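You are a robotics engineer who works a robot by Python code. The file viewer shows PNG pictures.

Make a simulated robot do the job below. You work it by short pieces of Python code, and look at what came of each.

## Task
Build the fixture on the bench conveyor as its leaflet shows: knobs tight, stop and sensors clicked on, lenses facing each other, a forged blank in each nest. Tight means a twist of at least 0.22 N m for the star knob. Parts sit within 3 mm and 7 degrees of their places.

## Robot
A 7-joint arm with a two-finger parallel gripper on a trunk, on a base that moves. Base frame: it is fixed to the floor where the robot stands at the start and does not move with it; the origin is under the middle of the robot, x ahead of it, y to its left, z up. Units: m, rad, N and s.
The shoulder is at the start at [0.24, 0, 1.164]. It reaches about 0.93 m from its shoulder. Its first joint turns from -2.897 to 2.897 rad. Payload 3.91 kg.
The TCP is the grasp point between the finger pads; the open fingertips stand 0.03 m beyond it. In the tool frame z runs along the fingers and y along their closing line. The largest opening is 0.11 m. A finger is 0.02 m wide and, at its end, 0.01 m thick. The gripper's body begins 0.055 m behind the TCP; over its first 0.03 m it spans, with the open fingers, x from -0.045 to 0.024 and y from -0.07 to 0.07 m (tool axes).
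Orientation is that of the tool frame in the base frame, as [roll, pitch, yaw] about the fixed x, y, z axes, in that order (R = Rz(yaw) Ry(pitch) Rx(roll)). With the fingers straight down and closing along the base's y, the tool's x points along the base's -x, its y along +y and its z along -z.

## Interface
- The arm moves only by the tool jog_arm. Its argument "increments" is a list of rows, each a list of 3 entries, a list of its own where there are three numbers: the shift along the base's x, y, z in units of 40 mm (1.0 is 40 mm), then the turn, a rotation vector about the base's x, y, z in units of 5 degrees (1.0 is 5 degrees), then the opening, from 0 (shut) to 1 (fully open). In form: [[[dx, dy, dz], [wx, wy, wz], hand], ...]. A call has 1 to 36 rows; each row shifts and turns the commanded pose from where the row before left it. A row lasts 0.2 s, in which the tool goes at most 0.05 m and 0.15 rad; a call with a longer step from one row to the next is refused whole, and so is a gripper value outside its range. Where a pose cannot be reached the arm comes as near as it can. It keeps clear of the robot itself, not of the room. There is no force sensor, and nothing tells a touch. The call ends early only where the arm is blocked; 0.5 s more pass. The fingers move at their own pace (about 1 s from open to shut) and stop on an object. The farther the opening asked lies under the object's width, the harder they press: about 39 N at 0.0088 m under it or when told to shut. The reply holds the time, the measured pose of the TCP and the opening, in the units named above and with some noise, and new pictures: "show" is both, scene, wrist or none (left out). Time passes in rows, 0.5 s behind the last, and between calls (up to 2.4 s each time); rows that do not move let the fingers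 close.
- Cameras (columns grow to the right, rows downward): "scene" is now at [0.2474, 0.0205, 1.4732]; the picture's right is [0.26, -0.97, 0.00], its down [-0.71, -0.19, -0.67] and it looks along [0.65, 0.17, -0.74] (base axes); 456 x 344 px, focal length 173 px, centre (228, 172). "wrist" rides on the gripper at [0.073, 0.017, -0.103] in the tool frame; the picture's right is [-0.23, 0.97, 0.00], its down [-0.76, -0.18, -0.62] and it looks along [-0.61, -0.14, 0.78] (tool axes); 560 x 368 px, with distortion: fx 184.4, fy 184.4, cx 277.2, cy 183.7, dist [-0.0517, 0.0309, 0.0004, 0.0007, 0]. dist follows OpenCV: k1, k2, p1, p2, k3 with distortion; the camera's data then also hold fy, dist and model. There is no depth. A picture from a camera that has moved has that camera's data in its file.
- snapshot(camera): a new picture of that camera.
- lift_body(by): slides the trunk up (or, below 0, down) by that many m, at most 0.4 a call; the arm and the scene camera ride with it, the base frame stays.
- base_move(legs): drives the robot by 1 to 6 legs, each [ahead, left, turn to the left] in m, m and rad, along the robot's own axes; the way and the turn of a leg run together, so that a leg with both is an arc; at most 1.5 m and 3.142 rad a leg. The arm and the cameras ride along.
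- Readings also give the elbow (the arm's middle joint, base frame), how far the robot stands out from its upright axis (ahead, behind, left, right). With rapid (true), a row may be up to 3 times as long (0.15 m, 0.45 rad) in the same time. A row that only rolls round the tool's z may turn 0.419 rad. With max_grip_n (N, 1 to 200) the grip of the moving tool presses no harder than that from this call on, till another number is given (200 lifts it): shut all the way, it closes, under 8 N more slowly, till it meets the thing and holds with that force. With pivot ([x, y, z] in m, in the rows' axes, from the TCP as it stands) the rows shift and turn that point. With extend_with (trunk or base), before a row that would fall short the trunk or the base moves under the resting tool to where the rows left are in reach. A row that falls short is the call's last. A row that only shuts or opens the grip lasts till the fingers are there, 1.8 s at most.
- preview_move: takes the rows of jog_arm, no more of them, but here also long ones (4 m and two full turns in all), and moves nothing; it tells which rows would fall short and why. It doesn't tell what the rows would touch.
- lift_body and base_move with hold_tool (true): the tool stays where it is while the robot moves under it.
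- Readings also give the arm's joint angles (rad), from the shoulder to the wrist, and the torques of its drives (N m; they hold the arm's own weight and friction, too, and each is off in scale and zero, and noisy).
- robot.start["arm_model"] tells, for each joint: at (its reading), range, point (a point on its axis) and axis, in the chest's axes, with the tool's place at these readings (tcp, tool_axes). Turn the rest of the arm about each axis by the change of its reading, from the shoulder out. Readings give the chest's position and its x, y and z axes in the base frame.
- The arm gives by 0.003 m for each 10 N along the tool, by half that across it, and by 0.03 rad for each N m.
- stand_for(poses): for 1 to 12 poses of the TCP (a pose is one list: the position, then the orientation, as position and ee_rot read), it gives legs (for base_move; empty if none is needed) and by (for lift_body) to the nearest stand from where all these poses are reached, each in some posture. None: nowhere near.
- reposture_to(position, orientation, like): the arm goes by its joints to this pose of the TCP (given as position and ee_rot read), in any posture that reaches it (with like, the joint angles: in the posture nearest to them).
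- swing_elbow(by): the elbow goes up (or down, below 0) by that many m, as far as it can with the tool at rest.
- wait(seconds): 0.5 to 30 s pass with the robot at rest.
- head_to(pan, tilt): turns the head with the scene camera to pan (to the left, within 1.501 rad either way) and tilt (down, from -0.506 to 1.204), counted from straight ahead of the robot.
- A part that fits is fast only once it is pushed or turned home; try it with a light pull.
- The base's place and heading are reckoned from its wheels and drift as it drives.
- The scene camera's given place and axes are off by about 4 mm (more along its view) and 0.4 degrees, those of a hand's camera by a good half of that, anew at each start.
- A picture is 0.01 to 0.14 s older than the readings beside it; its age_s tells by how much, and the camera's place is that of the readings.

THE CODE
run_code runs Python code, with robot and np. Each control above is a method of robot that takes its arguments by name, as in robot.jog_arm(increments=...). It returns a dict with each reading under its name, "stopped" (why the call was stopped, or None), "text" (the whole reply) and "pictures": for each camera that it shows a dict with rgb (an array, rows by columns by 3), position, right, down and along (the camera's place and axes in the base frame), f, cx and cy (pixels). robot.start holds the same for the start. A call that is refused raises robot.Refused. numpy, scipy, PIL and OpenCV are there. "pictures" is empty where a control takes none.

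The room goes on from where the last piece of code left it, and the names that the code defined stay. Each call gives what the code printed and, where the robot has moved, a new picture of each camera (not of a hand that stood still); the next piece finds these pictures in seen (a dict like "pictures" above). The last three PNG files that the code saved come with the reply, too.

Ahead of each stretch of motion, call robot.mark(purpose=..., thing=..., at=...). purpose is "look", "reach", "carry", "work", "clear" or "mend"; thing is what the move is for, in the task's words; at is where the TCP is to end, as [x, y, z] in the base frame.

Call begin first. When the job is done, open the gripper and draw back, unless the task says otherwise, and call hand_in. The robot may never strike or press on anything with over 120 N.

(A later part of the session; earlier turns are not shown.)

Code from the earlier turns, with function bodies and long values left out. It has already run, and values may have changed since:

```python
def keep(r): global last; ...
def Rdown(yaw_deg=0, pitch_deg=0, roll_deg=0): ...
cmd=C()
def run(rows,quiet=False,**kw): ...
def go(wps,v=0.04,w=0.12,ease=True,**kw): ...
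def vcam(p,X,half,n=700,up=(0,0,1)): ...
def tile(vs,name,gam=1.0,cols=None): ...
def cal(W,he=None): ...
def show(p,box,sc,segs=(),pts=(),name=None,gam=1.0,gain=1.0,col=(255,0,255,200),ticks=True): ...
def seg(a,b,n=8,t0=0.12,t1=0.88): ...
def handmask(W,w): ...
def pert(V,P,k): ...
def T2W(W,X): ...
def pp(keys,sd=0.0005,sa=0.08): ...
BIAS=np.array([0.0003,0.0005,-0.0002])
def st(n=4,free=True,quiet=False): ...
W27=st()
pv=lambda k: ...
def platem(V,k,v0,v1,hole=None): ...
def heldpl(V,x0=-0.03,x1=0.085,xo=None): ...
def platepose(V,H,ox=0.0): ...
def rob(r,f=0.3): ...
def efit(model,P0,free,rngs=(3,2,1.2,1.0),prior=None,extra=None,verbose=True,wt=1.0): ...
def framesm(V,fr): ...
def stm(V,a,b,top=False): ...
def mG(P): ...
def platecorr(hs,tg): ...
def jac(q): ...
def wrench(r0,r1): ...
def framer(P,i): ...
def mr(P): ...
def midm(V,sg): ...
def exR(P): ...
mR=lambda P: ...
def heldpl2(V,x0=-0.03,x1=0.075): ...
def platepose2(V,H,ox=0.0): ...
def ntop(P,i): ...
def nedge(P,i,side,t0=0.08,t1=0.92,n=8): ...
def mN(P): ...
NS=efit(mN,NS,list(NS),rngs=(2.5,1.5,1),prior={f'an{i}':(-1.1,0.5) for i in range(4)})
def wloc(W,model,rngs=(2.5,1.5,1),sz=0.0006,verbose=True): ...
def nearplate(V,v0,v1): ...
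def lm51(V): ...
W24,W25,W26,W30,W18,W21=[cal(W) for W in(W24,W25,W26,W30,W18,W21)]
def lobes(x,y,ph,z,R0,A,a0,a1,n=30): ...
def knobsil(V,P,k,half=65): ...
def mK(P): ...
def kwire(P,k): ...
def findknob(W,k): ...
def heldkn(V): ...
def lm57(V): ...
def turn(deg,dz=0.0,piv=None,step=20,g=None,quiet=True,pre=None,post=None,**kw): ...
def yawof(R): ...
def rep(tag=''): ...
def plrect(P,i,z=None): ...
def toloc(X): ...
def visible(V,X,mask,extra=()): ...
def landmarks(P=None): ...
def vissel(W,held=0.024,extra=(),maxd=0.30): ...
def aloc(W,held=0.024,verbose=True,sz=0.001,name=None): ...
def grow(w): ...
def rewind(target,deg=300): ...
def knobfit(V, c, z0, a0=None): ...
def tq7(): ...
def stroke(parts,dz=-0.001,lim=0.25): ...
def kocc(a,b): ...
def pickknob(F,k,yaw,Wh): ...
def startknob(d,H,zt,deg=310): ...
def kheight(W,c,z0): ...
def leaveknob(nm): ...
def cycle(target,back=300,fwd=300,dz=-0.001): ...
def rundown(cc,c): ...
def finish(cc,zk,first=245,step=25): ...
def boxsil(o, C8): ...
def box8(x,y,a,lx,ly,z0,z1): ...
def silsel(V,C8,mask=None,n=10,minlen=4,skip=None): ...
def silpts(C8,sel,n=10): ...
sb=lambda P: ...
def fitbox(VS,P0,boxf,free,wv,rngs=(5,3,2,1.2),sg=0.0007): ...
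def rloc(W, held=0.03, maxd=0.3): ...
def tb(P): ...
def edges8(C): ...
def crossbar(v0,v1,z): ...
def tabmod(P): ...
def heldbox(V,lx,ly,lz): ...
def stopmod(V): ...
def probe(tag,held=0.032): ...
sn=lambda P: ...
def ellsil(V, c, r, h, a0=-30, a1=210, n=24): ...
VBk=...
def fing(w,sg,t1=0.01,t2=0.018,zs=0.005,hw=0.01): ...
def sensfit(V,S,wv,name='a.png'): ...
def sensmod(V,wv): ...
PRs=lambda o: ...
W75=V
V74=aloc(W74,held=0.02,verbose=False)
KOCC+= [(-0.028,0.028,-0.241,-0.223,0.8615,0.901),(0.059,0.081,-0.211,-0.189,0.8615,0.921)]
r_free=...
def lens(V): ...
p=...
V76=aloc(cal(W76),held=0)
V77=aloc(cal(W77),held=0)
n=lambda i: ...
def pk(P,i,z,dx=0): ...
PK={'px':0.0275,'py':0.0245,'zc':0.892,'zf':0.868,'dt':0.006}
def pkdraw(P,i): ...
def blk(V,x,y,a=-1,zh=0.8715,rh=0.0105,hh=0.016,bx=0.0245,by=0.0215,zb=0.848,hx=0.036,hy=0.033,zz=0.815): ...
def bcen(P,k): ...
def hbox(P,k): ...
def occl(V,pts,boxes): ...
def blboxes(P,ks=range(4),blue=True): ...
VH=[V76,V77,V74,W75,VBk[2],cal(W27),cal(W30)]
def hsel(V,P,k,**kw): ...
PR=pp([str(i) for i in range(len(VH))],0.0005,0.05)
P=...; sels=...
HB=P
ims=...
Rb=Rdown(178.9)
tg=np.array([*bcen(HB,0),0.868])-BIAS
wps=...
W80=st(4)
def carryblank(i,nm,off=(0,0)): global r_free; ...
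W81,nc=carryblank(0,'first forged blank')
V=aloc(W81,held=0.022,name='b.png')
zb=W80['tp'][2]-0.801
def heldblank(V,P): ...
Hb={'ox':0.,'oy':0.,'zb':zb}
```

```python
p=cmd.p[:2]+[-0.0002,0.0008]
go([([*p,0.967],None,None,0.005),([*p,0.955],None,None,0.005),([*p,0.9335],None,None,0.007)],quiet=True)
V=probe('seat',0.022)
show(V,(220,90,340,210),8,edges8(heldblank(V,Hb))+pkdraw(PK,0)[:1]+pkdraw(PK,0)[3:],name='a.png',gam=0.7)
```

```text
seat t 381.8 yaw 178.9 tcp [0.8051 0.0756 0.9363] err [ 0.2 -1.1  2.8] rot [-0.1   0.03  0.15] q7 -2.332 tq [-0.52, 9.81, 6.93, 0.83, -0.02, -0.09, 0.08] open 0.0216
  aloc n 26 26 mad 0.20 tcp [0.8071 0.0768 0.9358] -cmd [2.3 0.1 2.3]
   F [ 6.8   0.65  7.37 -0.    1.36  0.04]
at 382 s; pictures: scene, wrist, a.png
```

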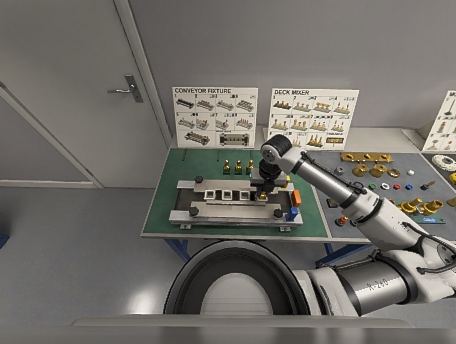

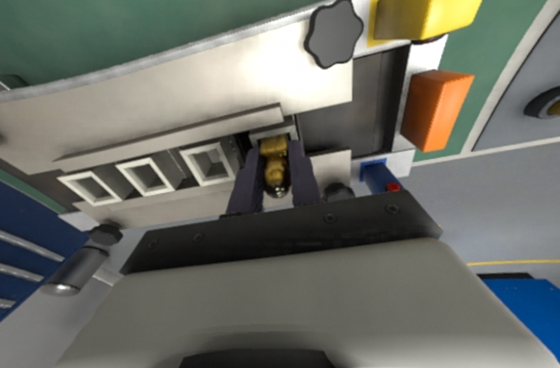

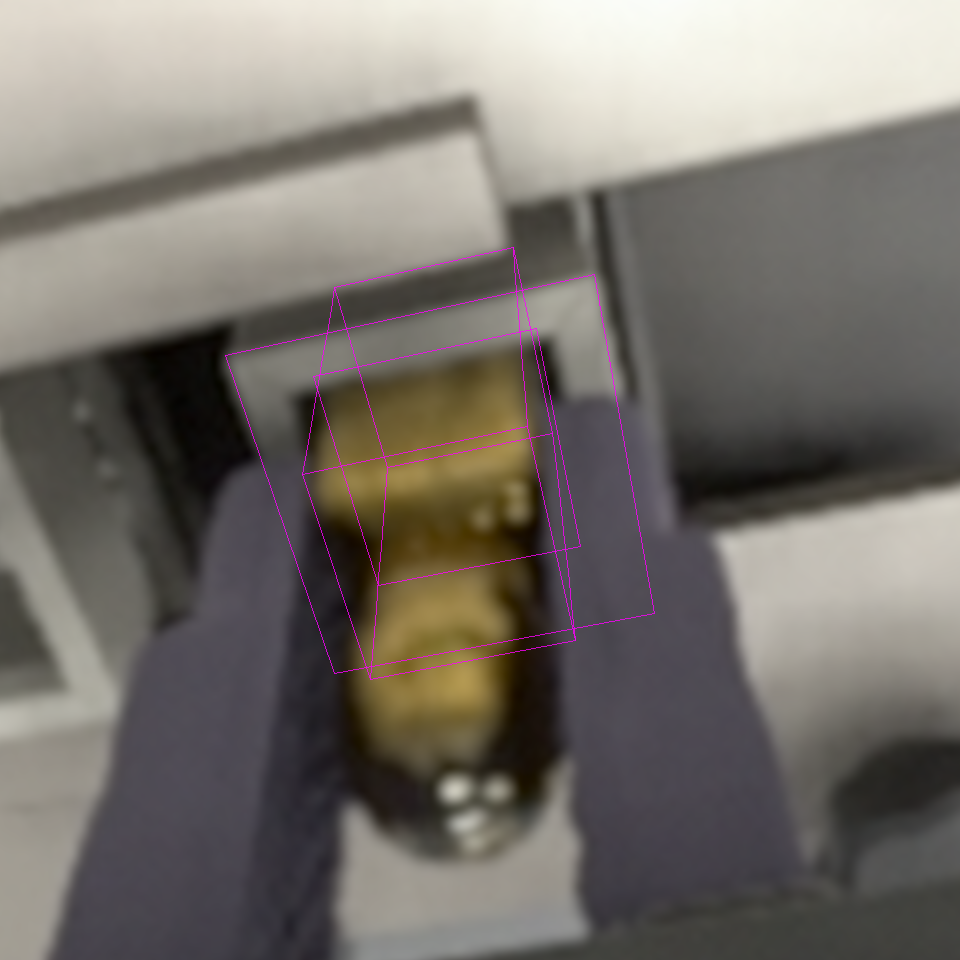

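```python
W82=V
def blocc(i):
    u,v,_=toloc(np.array([NS[f'nx{i}'],NS[f'ny{i}'],0.9])); return (u-0.0125,u+0.0125,v-0.011,v+0.011,0.9,0.955)
def nextblank(k,nm0,nm):
    p=cmd.p.copy(); robot.mark(purpose='clear',thing=nm0,at=[float(p[0]+0.04),float(p[1]),0.975])
    run([grow(0.037)],quiet=True)
    go([([p[0],p[1],0.952],None,None,0.02),([p[0]+0.04,p[1],0.974],None,None,0.03)],quiet=True,ease=False) if False else None
    tg=np.array([*bcen(HB,k),0.868])-BIAS+[-0.0005,0,0]
    robot.mark(purpose='reach',thing=nm,at=tg.tolist())
    wps=[([p[0],p[1],0.952],None,None,0.02),([p[0]+0.04,p[1],0.973],None,None,0.03),([0.93,0.25*p[1]+0.75*tg[1],0.966],None,0.037),([0.985,tg[1],0.945],None),([tg[0],tg[1],0.922],None,None,0.03),(tg,None,None,0.016)]
    go(wps,v=0.042); W=st(4)
    show(W,(220,90,340,210),8,blk(W,*bcen(HB,k),a=-1.1,bx=0.025,by=0.022,hx=0.0373,hy=0.0343),name='a.png',gam=0.7)
    return W
KOCC.append(blocc(0))
W83=nextblank(1,'first forged blank','second forged blank')
```

```text
t 385.6 pos [0.9962 0.1001 0.8682] err mm [0.4 0.3 0. ] rot err deg [-0.09 -0.11  0.13] open 0.0366
   q [1.002, 1.407, -1.639, 1.618, 1.4, -1.511, -2.499] tq [-1.14, 14.34, 9.54, 1.27, -0.05, 0.03, 0.09] elb [0.6847, -0.0793, 1.1015] chz 1.1631
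est [0.9958 0.0997 0.8679] cam-cmd [-0.6 -1.2 -0.9] read-cmd [0.4 0.3 0. ] rot [-0.08 -0.11  0.18]
at 386 s; pictures: scene, wrist, a.png
```

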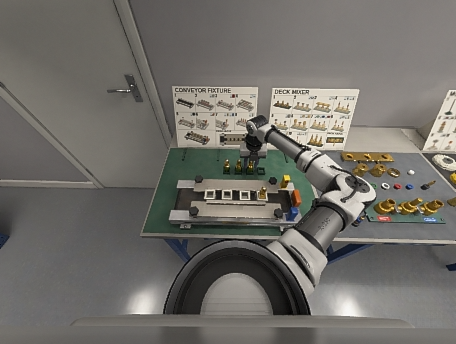

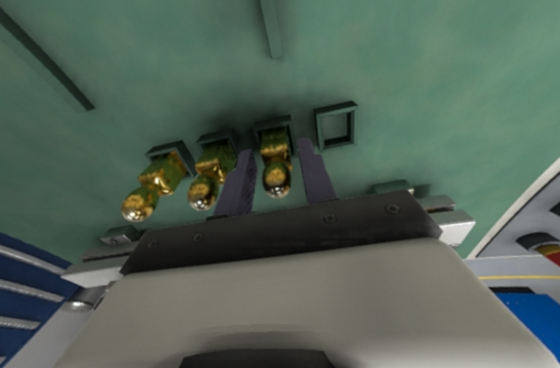

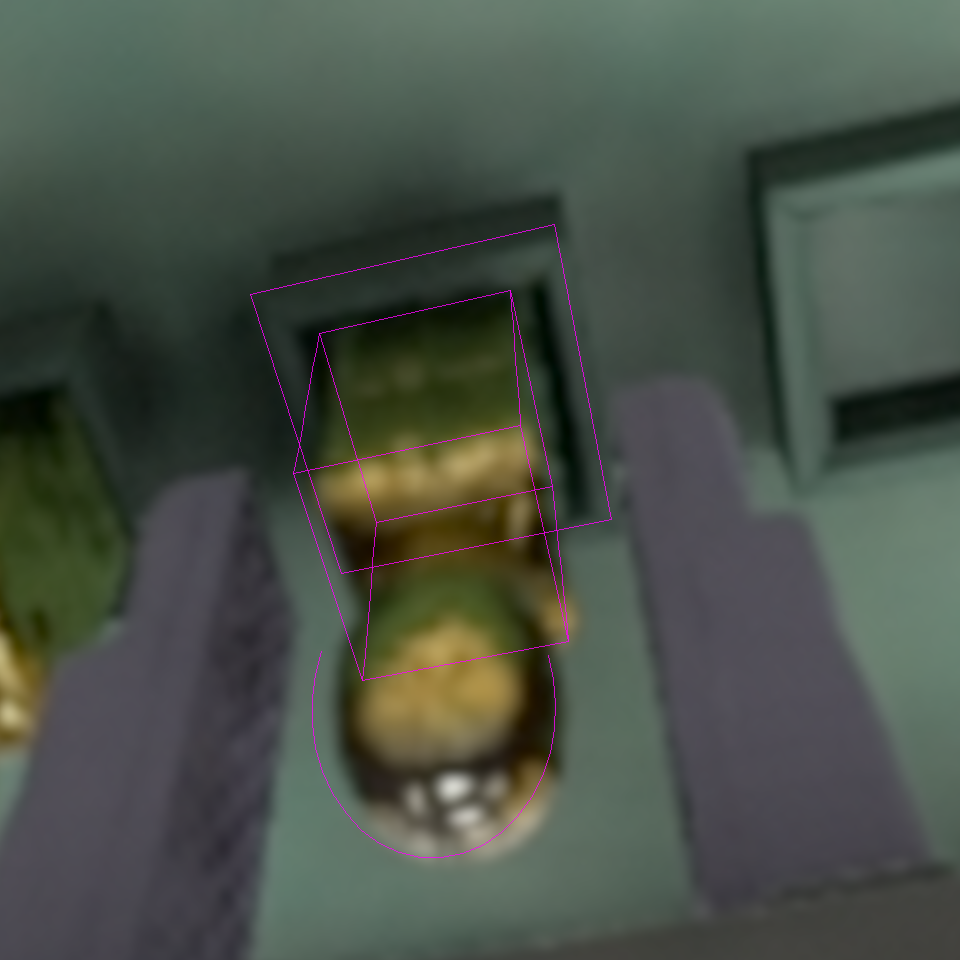

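```python
def blankoff(V,zb,nc,i):
    Hb={'ox':-0.001,'oy':0.,'zb':zb}
    Hb=efit(lambda P:[(V,seg(*heldblank(V,P)[[0,1]],8,0.2,0.8),'edge',(1,0.3,-1))],Hb,['ox'],rngs=(2.5,1.5,1)); 
    Hq=dict(Hb,ox=Hb['ox']+0.0005); b=heldblank(V,Hq)[:4].mean(0); print('bottom',b,'diff',((nc-b[:2])*1e3).round(1),'yaw',yawof(V['tR']))
    show(V,(220,90,340,210),8,edges8(heldblank(V,Hb))+pkdraw(PK,i)[:1]+pkdraw(PK,i)[3:],name='a.png',gam=0.7)
    return nc-b[:2]
blankoff(aloc(W81,held=0.022),zb,nc,0)
W84,nc=carryblank(1,'second forged blank',off=(0.0,0.0007)); V=aloc(W84,held=0.022,name='b.png'); zb=W83['tp'][2]-0.801
dd=blankoff(V,zb,nc,1)
```

```text
aloc n 27 27 mad 0.20 tcp [0.8061 0.0754 0.9745] -cmd [ 1.  -0.5  1.3]
rms 0.07 n 8 | ox -0.0016(0.1)
bottom [0.8049 0.0753 0.9069] diff [0.5 1.1] yaw 179.11391431281046
open 0.0214
t 388.8 pos [0.808  0.1416 0.9748] err mm [1.8 0.  1.6] rot err deg [-0.09 -0.11  0.13] open 0.0214
   q [1.325, 1.52, -1.487, 2.334, 1.59, -1.667, -2.121] tq [-1.58, 10.46, 8.88, -0.21, -0.02, -0.02, 0.04] elb [0.5857, -0.1437, 1.145] chz 1.1587
est [0.8072 0.1417 0.9736] cam-cmd [ 1.1 -0.3 -0.2] read-cmd [1.8 0.  1.6] rot [-0.08 -0.15  0.17]
  aloc n 26 26 mad 0.30 tcp [0.808  0.1414 0.9743] -cmd [ 1.7 -0.2  1.1]
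rms 0.07 n 8 | ox -0.0009(0.1)
bottom [0.8077 0.1413 0.9074] diff [-1.1  0.1] yaw 179.11798341982004
at 389 s; pictures: scene, wrist, b.png, a.png
```

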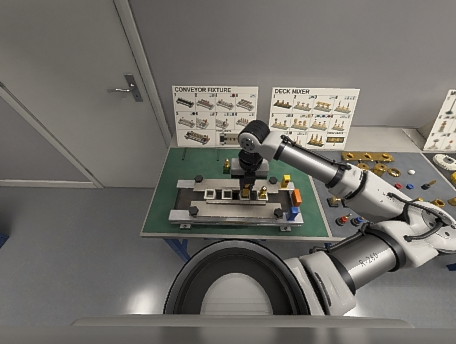

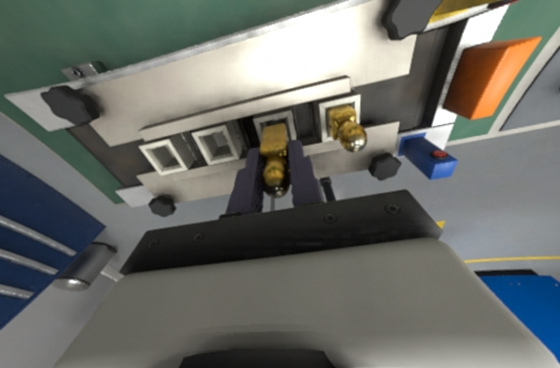

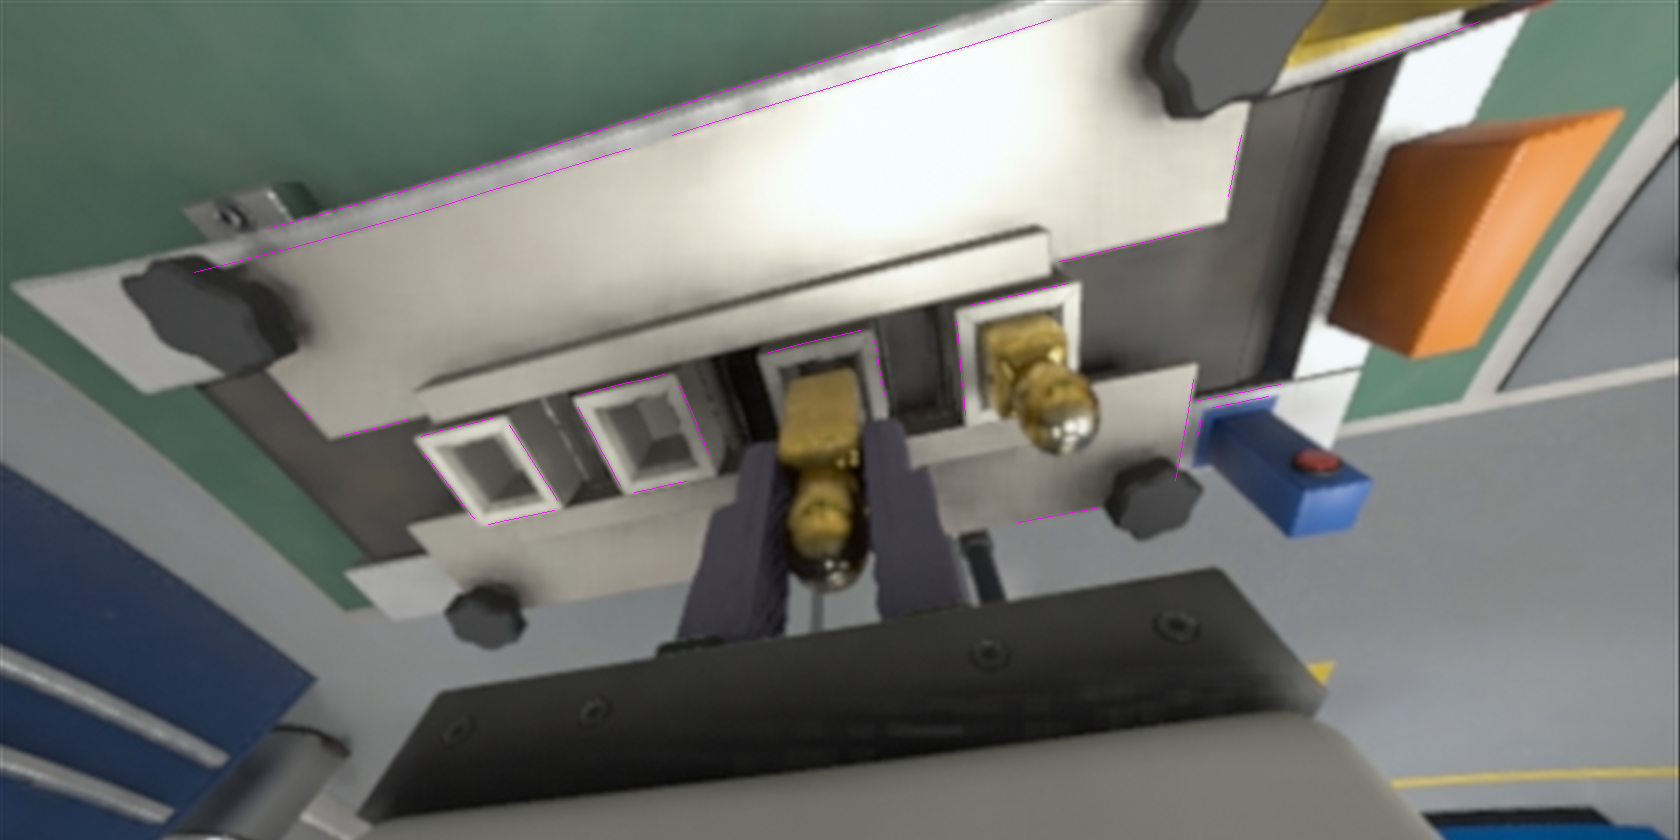

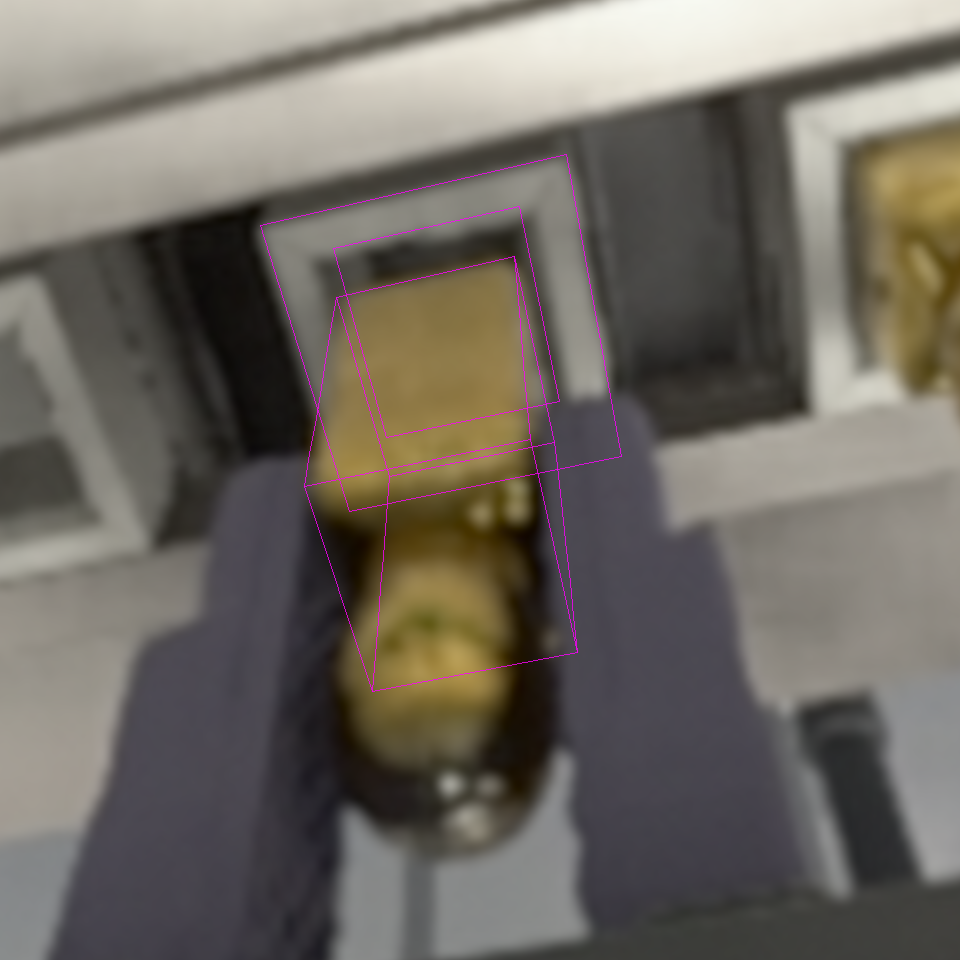

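```python
def dropblank(dd,zb):
    p=cmd.p[:2]+0.8*dd; zs=0.868+zb
    go([([*p,0.967],None,None,0.005),([*p,0.955],None,None,0.005),([*p,zs-0.0018],None,None,0.007)],quiet=True)
    V=probe('seat',0.022); print('expected',round(zs,4)); return V,abs(V['tp'][2]-zs)<0.0015
W85,ok=dropblank(dd,zb)
show(W85,(220,90,340,210),8,pkdraw(PK,1)[3:],name='b.png',gam=0.7)
if ok:
    KOCC.append(blocc(1)); W86=nextblank(2,'second forged blank','third forged blank')
```

```text
seat t 390.6 yaw 178.9 tcp [0.8055 0.1413 0.9366] err [ 0.2 -0.3  3.5] rot [-0.07 -0.13  0.23] q7 -2.129 tq [-0.79, 9.68, 7.45, 0.87, -0.09, 0.1, 0.13] open 0.0214
  aloc n 25 25 mad 0.20 tcp [0.8066 0.1411 0.9355] -cmd [ 1.3 -0.6  2.5]
   F [ 5.52  1.14  4.89 -0.3   1.25  0.09]
expected 0.9349
t 394.4 pos [0.9993 0.1564 0.8698] err mm [2.4 0.6 1.6] rot err deg [ 0.02 -0.11  0.13] open 0.0364
   q [0.913, 1.405, -1.639, 1.642, 1.398, -1.515, -2.388] tq [-1.19, 14.3, 9.42, 1.37, -0.08, 0.06, 0.12] elb [0.7083, -0.0597, 1.1013] chz 1.1634
est [0.9981 0.1559 0.8694] cam-cmd [ 1.2 -1.   2.5] read-cmd [2.4 0.6 1.6] rot [-0.01 -0.12  0.18]
at 394 s; pictures: scene, wrist, b.png, a.png
```

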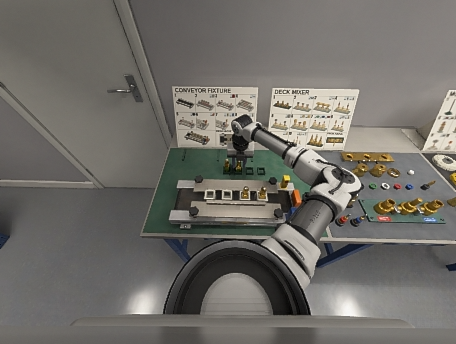

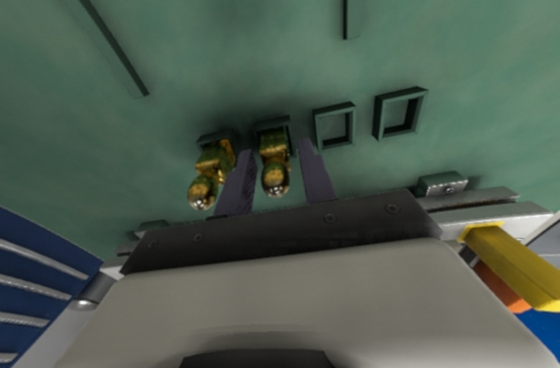

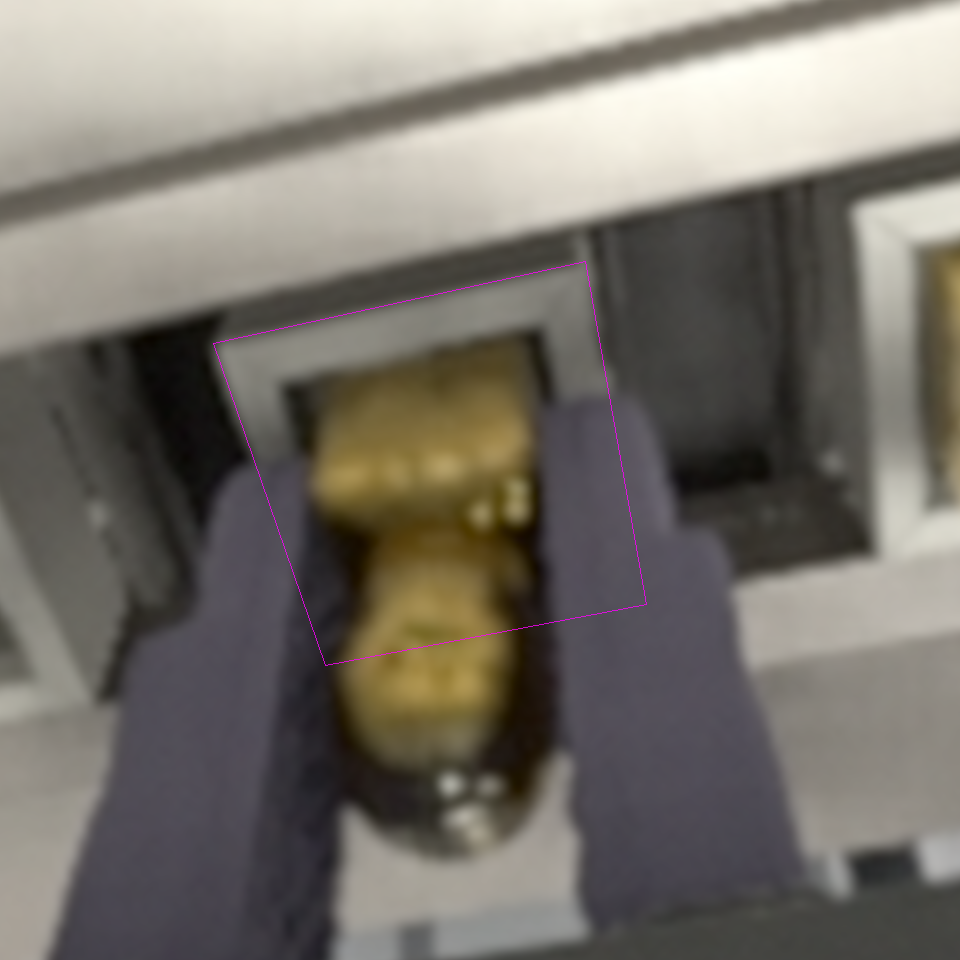

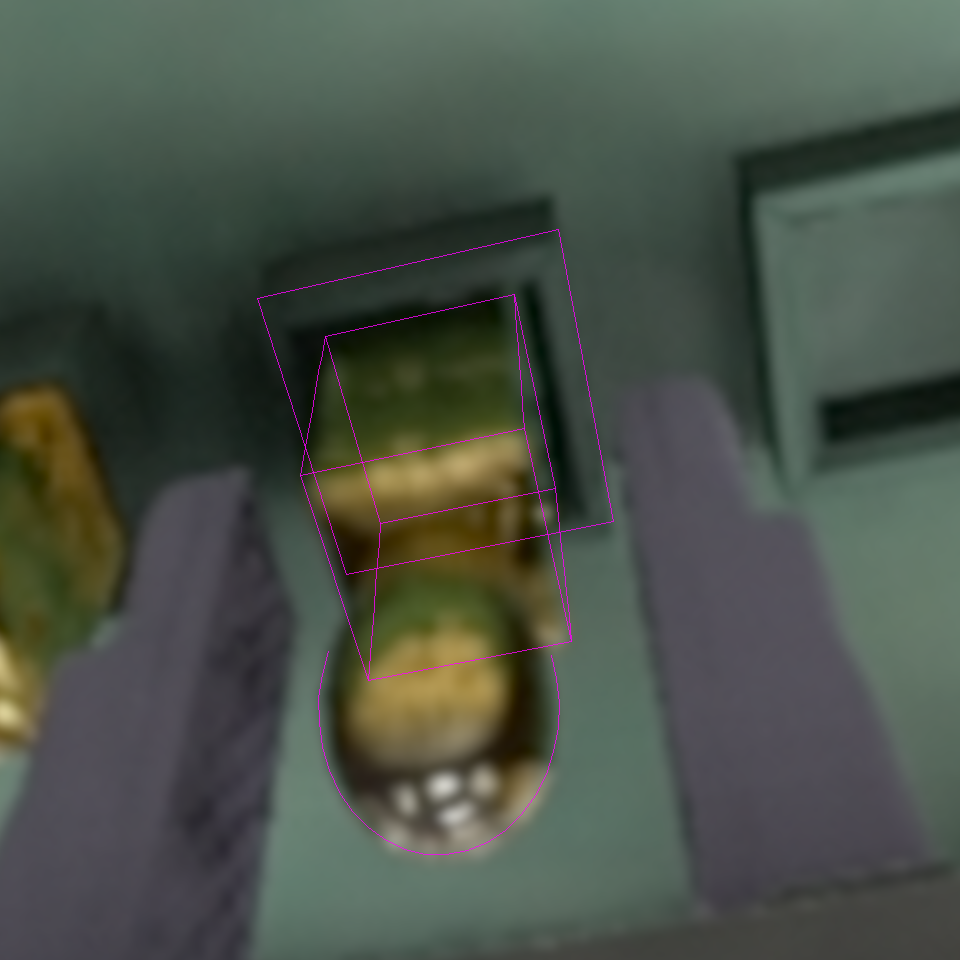

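```python
W87,nc=carryblank(2,'third forged blank',off=(-0.0005,0.0007)); V=aloc(W87,held=0.022,name='b.png'); zb=W86['tp'][2]-0.801
dd=blankoff(V,zb,nc,2)
```

```text
open 0.0215
t 397.4 pos [0.81   0.2075 0.9752] err mm [ 2.  -1.3  2. ] rot err deg [ 0.02 -0.    0.13] open 0.0215
   q [1.134, 1.518, -1.491, 2.34, 1.588, -1.667, -1.923] tq [-1.6, 10.62, 9.07, -0.35, -0.05, 0.05, 0.03] elb [0.6484, -0.1109, 1.1426] chz 1.1605
est [0.8092 0.2082 0.9742] cam-cmd [ 1.7 -1.6  1.6] read-cmd [ 2.  -1.3  2. ] rot [ 0.01 -0.02  0.08]
  aloc n 20 20 mad 0.20 tcp [0.8108 0.2081 0.9743] -cmd [ 2.8 -0.8  1.1]
rms 0.08 n 8 | ox -0.0014(0.1)
bottom [0.8099 0.2081 0.9059] diff [-1.1  0.5] yaw 179.1286864539983
at 397 s; pictures: scene, wrist, b.png, a.png
```

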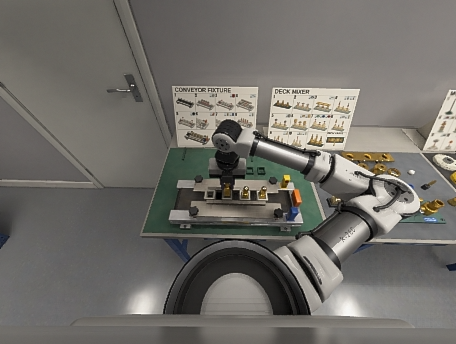

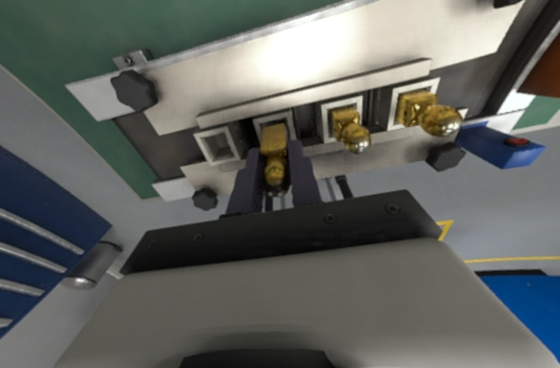

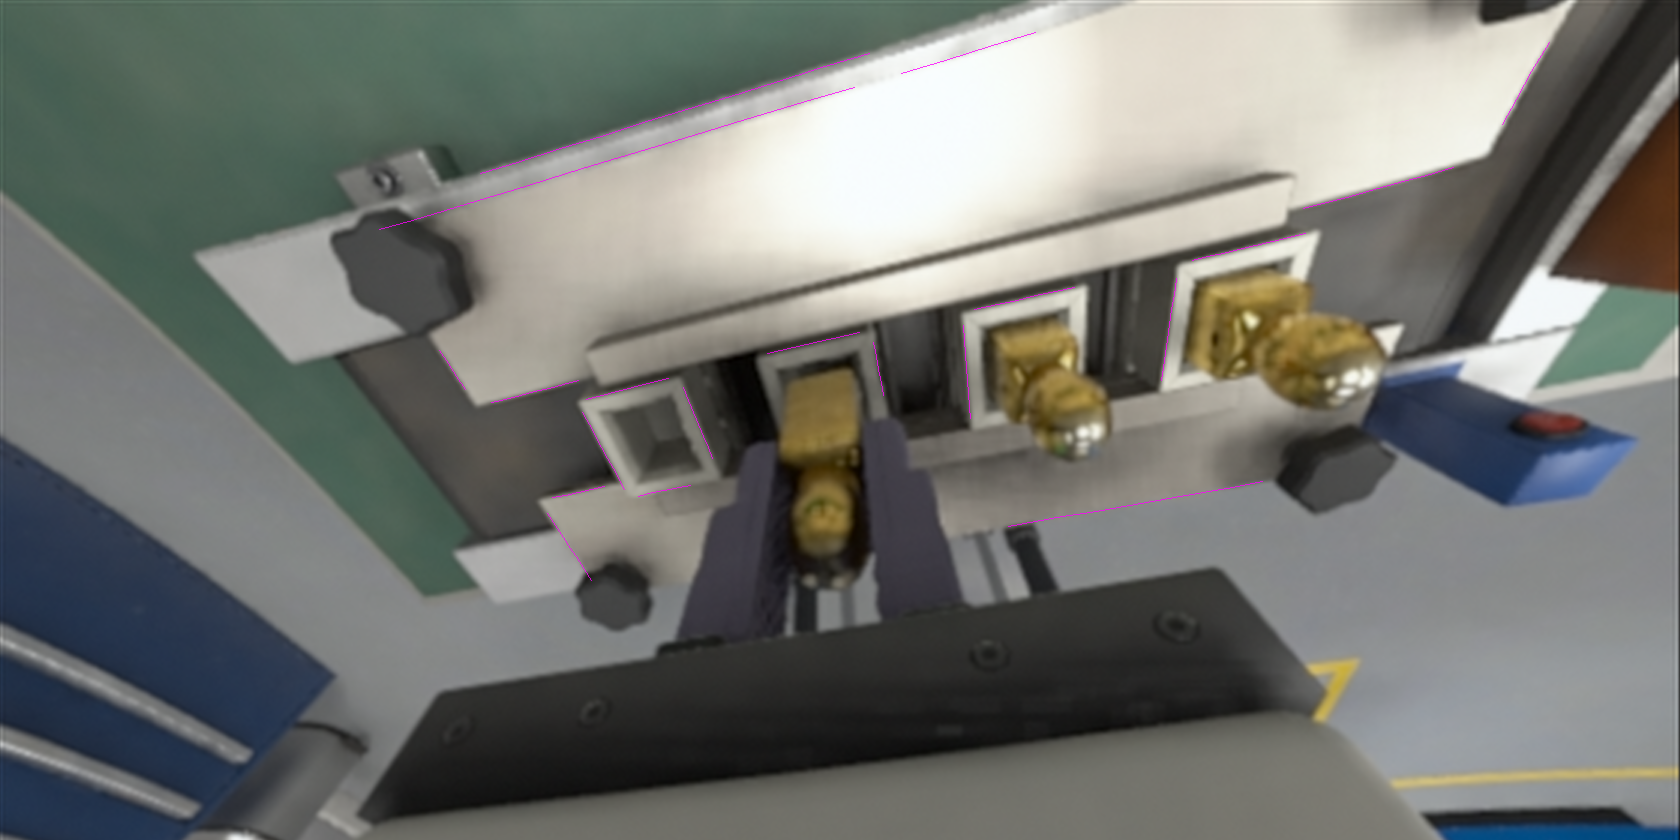

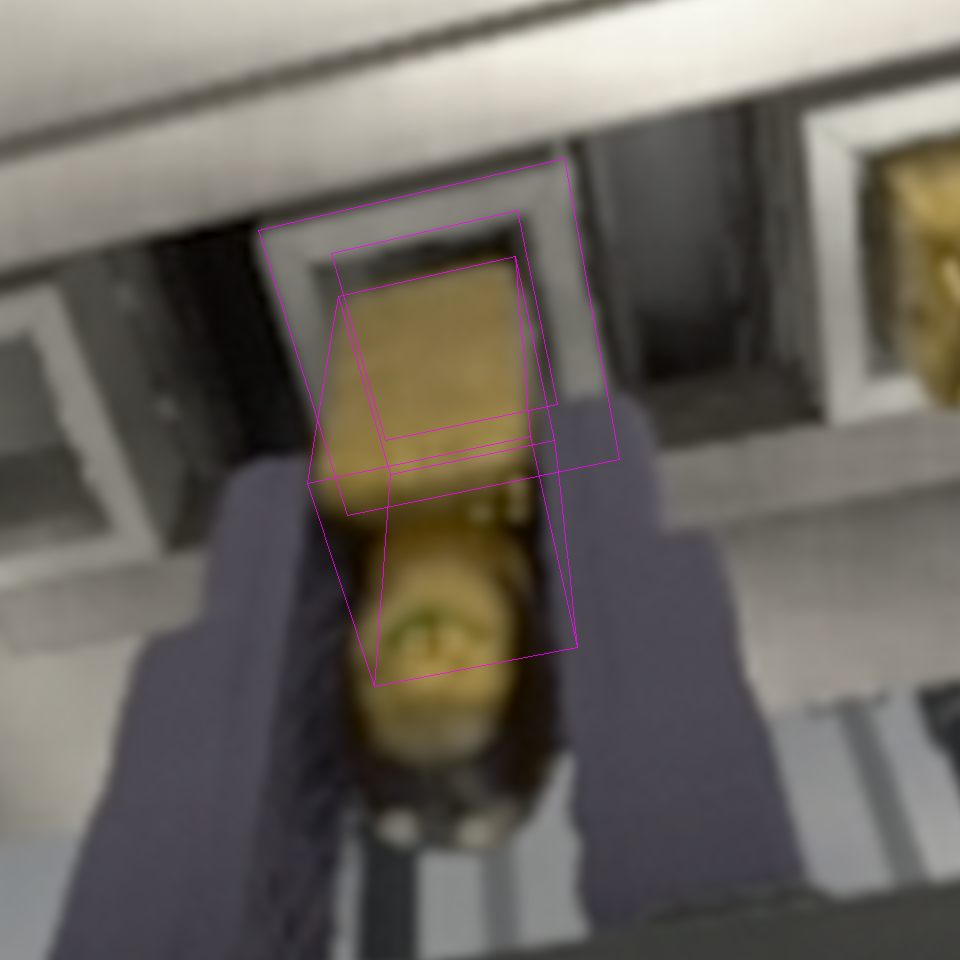

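```python
W88,ok=dropblank(dd,zb)
show(W88,(220,90,340,210),8,pkdraw(PK,2)[3:],name='b.png',gam=0.7)
if ok:
    KOCC.append(blocc(2)); W89=nextblank(3,'third forged blank','fourth forged blank')
```

```text
seat t 399.3 yaw 178.9 tcp [0.8078 0.208  0.9378] err [ 0.6 -1.2  3.2] rot [-0.01 -0.22  0.11] q7 -1.929 tq [-1.89, 10.29, 7.1, 0.72, 0.11, 0.0, 0.12] open 0.0215
  aloc n 20 19 mad 0.15 tcp [0.809  0.2082 0.9373] -cmd [ 1.9 -1.   2.7]
   F [ 3.67 -0.97  5.13  0.21  0.58  0.09]
expected 0.9364
t 403.0 pos [0.9987 0.211  0.8692] err mm [ 0.8 -0.8  1. ] rot err deg [-0.15 -0.23  0.07] open 0.0362
   q [0.806, 1.396, -1.641, 1.642, 1.388, -1.515, -2.279] tq [-1.23, 15.05, 9.84, 1.45, 0.03, -0.04, 0.11] elb [0.7335, -0.0318, 1.1008] chz 1.1654
est [0.9985 0.2114 0.8684] cam-cmd [ 0.7 -1.   0. ] read-cmd [ 0.8 -0.8  1. ] rot [-0.11 -0.18  0.16]
at 403 s; pictures: scene, wrist, b.png, a.png
```

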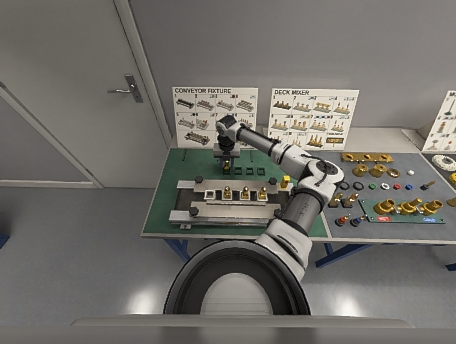

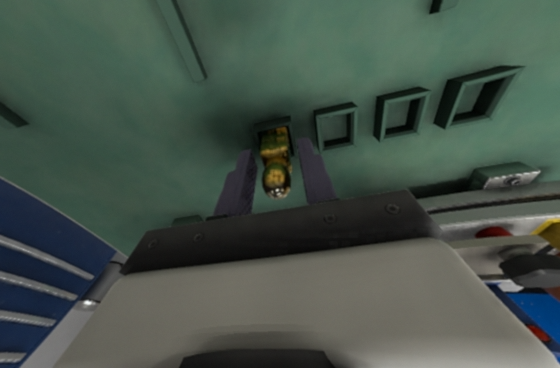

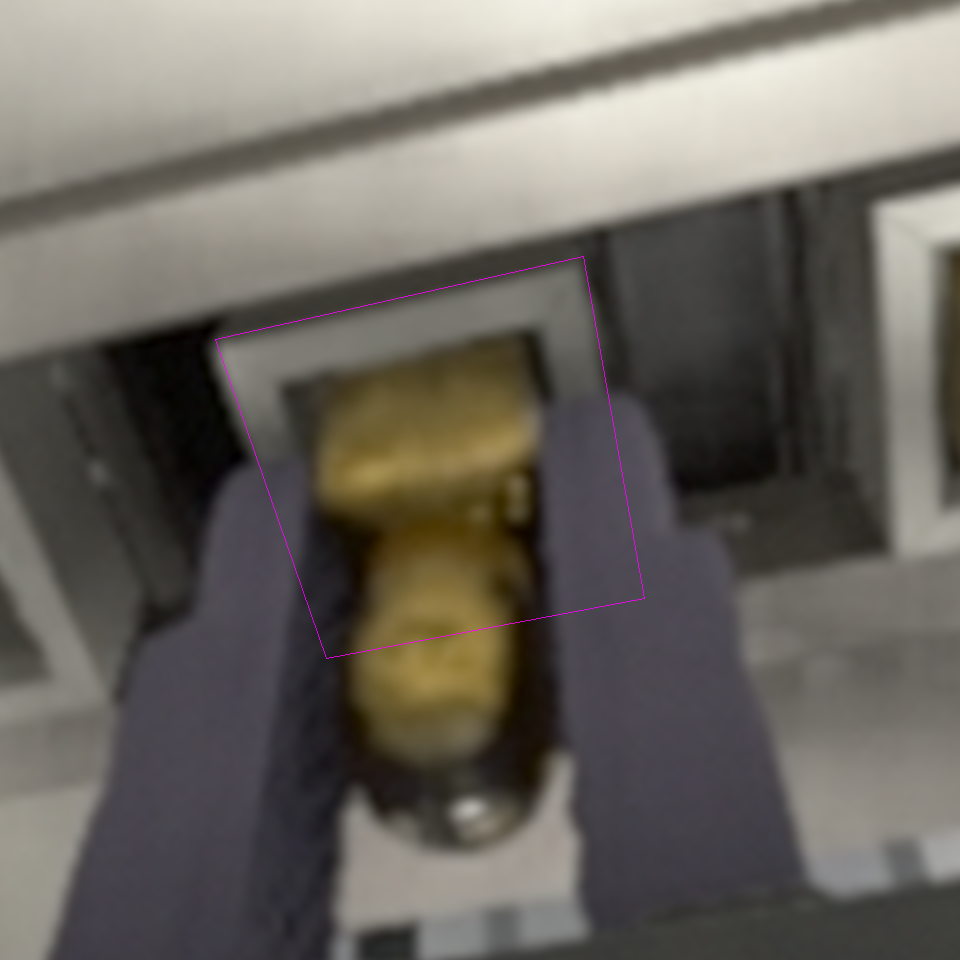

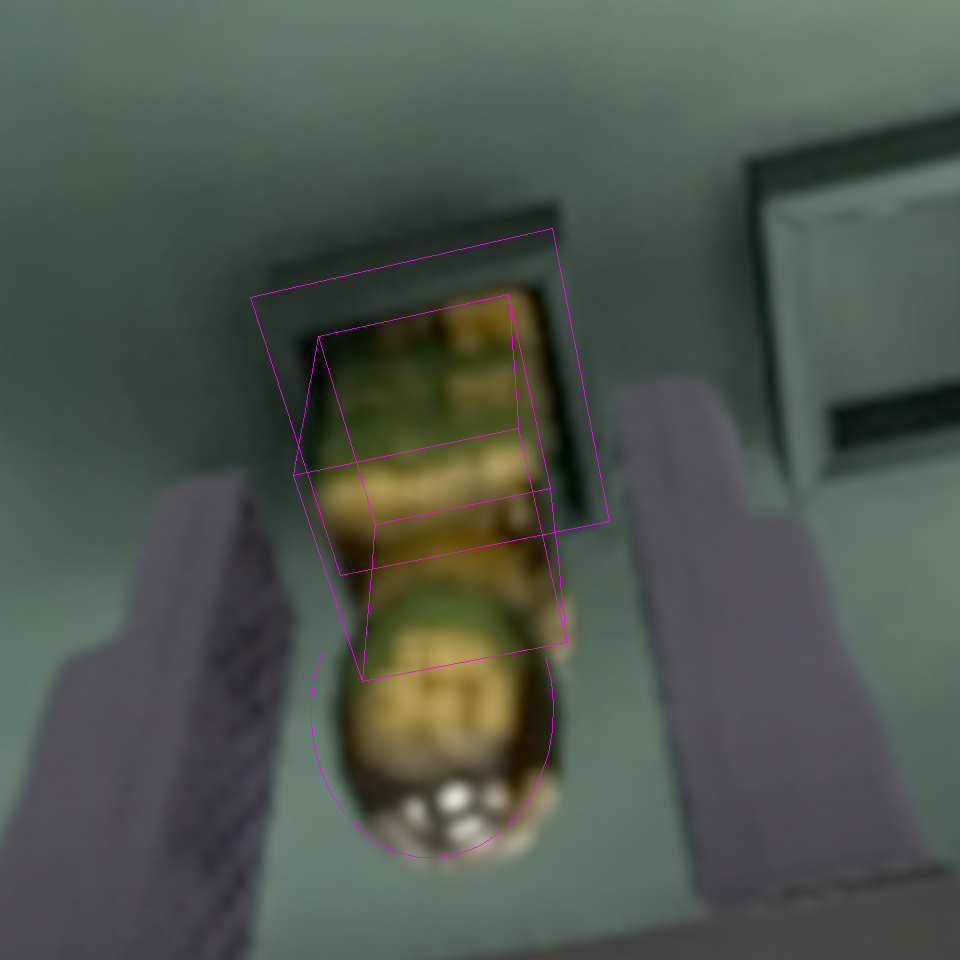

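```python
W90,nc=carryblank(3,'fourth forged blank',off=(-0.0003,0.0009)); V=aloc(W90,held=0.022,name='b.png'); zb=W89['tp'][2]-0.801
dd=blankoff(V,zb,nc,3)
```

```text
open 0.0214
t 406.2 pos [0.8087 0.2752 0.9756] err mm [-0.2 -0.   2.4] rot err deg [-0.21 -0.23  0.07] open 0.0214
   q [0.935, 1.518, -1.501, 2.318, 1.576, -1.66, -1.747] tq [-1.0, 10.49, 8.94, 0.07, -0.1, 0.05, 0.1] elb [0.7042, -0.0696, 1.1488] chz 1.1652
est [0.8091 0.275  0.9743] cam-cmd [ 0.6 -1.5  1.6] read-cmd [-0.2 -0.   2.4] rot [-0.17 -0.2   0.1 ]
  aloc n 17 17 mad 0.20 tcp [0.8103 0.2743 0.9745] -cmd [ 1.3 -1.   1.3]
rms 0.07 n 8 | ox -0.0018(0.1)
bottom [0.8091 0.2741 0.907 ] diff [0.4 0.7] yaw 179.16195762270135
at 406 s; pictures: scene, wrist, b.png, a.png
```

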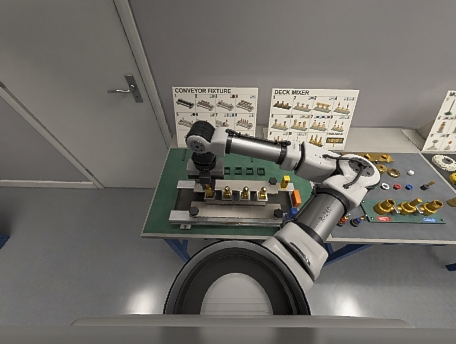

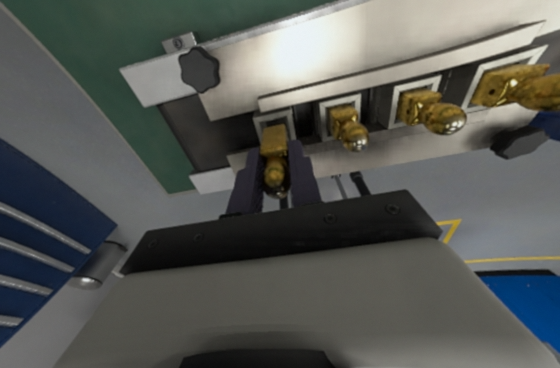

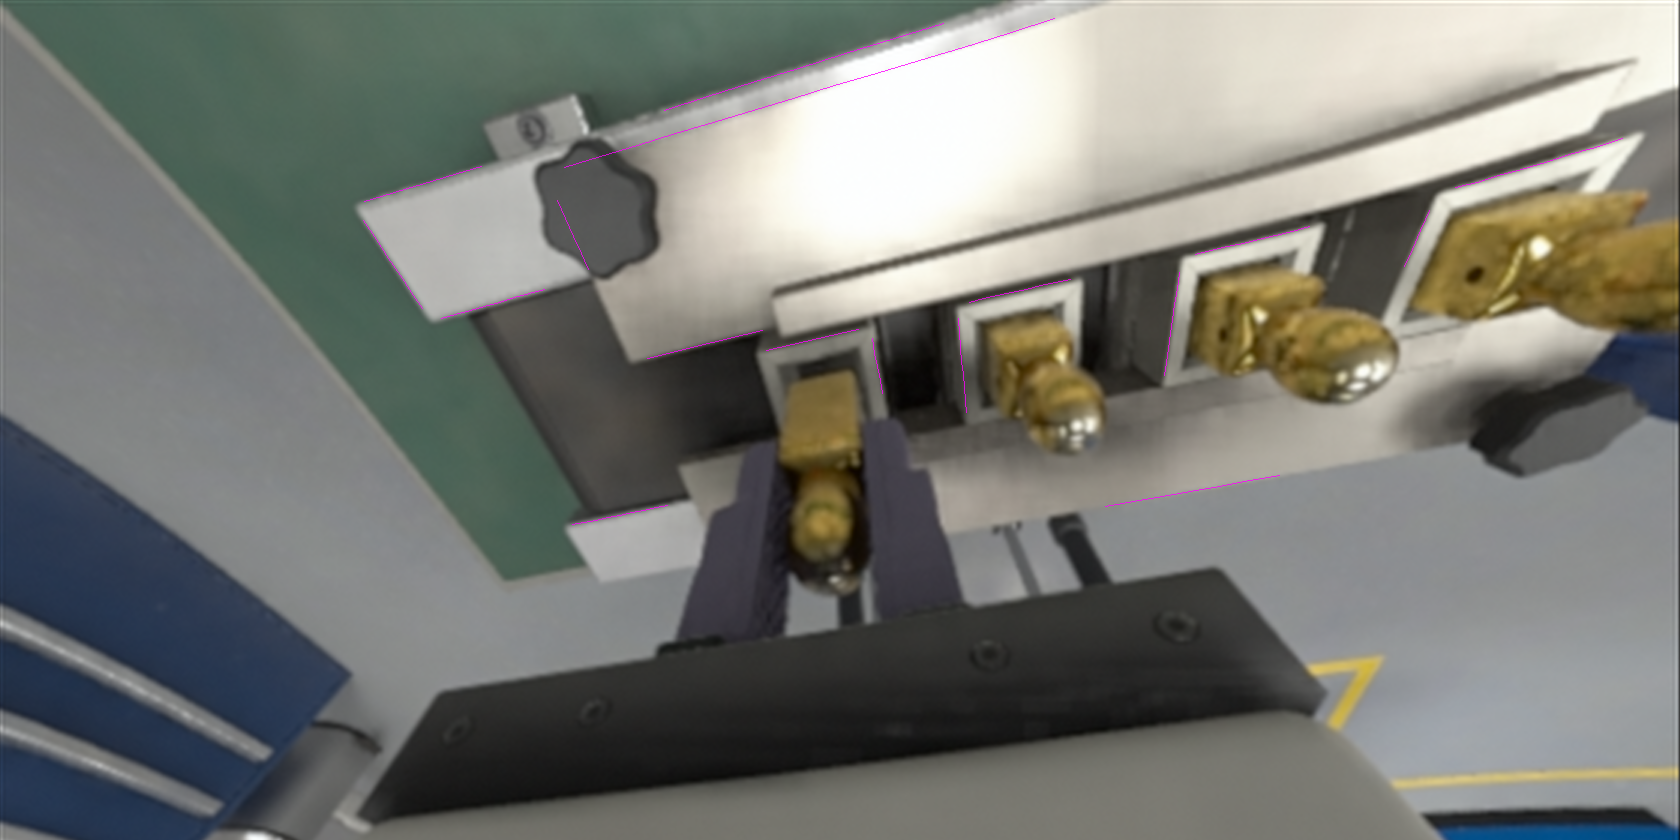

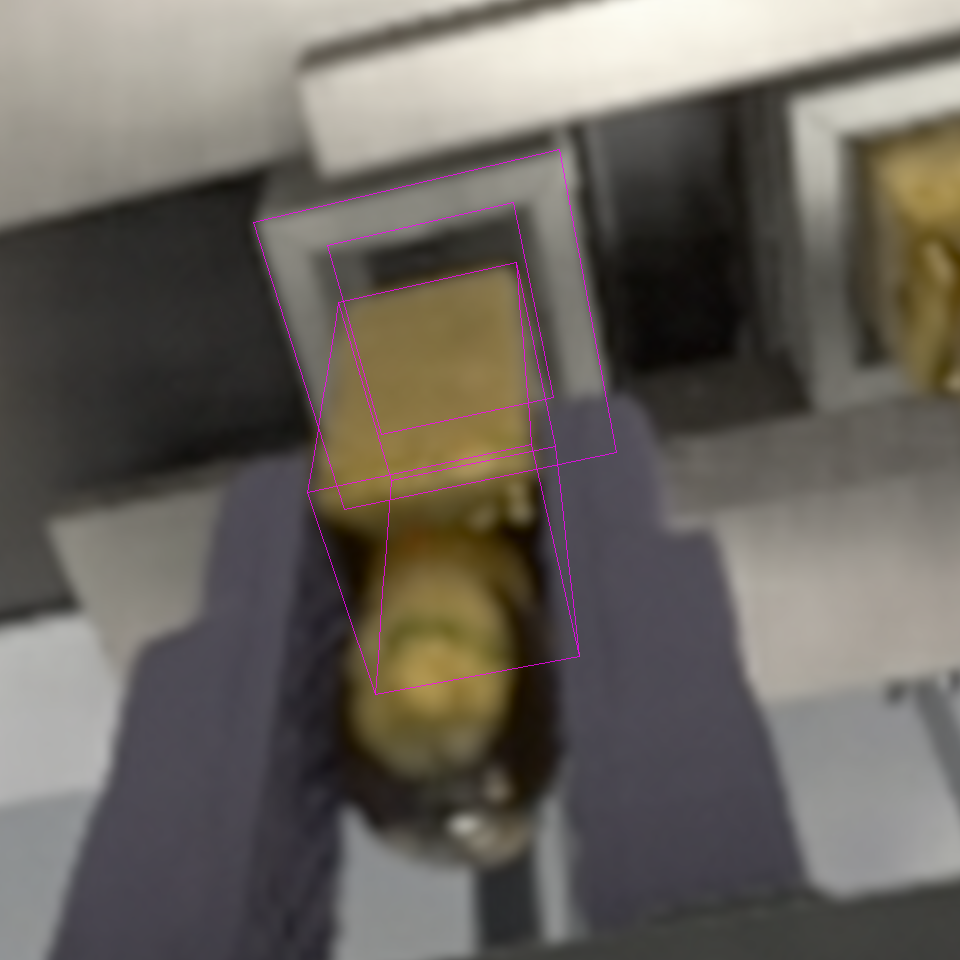

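```python
W91,ok=dropblank(dd,zb)
if ok:
    KOCC.append(blocc(3)); p=cmd.p.copy(); e=[0.80,0.235,1.075]
    robot.mark(purpose='clear',thing='fourth forged blank',at=e)
    run([grow(0.037)],quiet=True)
    go([([p[0],p[1],0.96],None,None,0.02),([p[0],p[1],1.0],None,0.04,0.03),(e,None,0.08)],v=0.04)
    W92=st(6); V92=aloc(W92,held=0,name='b.png')
    show(V92,(60,0,560,230),3,name='a.png',gam=0.85)
```

```text
seat t 408.0 yaw 178.9 tcp [0.8097 0.2744 0.9349] err [ 0.5 -1.4  1.3] rot [-0.14 -0.21  0.11] q7 -1.756 tq [-0.8, 9.69, 7.16, 0.31, -0.18, 0.14, 0.04] open 0.0214
  aloc n 14 13 mad 0.30 tcp [0.8111 0.275  0.9356] -cmd [ 1.9 -0.8  2. ]
   F [ 1.41  1.07  5.82 -0.29  0.39 -0.06]
expected 0.9354
t 410.5 pos [0.8003 0.2343 1.0781] err mm [ 0.3 -0.7  3.1] rot err deg [-0.04 -0.11  0.07] open 0.079
   q [1.056, 1.681, -1.251, 2.304, 1.866, -1.728, -1.838] tq [-1.64, 10.55, 7.61, -2.25, 0.01, -0.13, 0.12] elb [0.6708, -0.0969, 1.2172] chz 1.1656
est [0.8003 0.2346 1.0766] cam-cmd [ 0.4 -1.2  2.5] read-cmd [ 0.3 -0.7  3.1] rot [-0.01 -0.15  0.14]
  aloc n 7 7 mad 0.20 tcp [0.7986 0.2344 1.0775] -cmd [-1.4 -0.6  2.5]
at 410 s; pictures: scene, wrist, b.png, a.png
```

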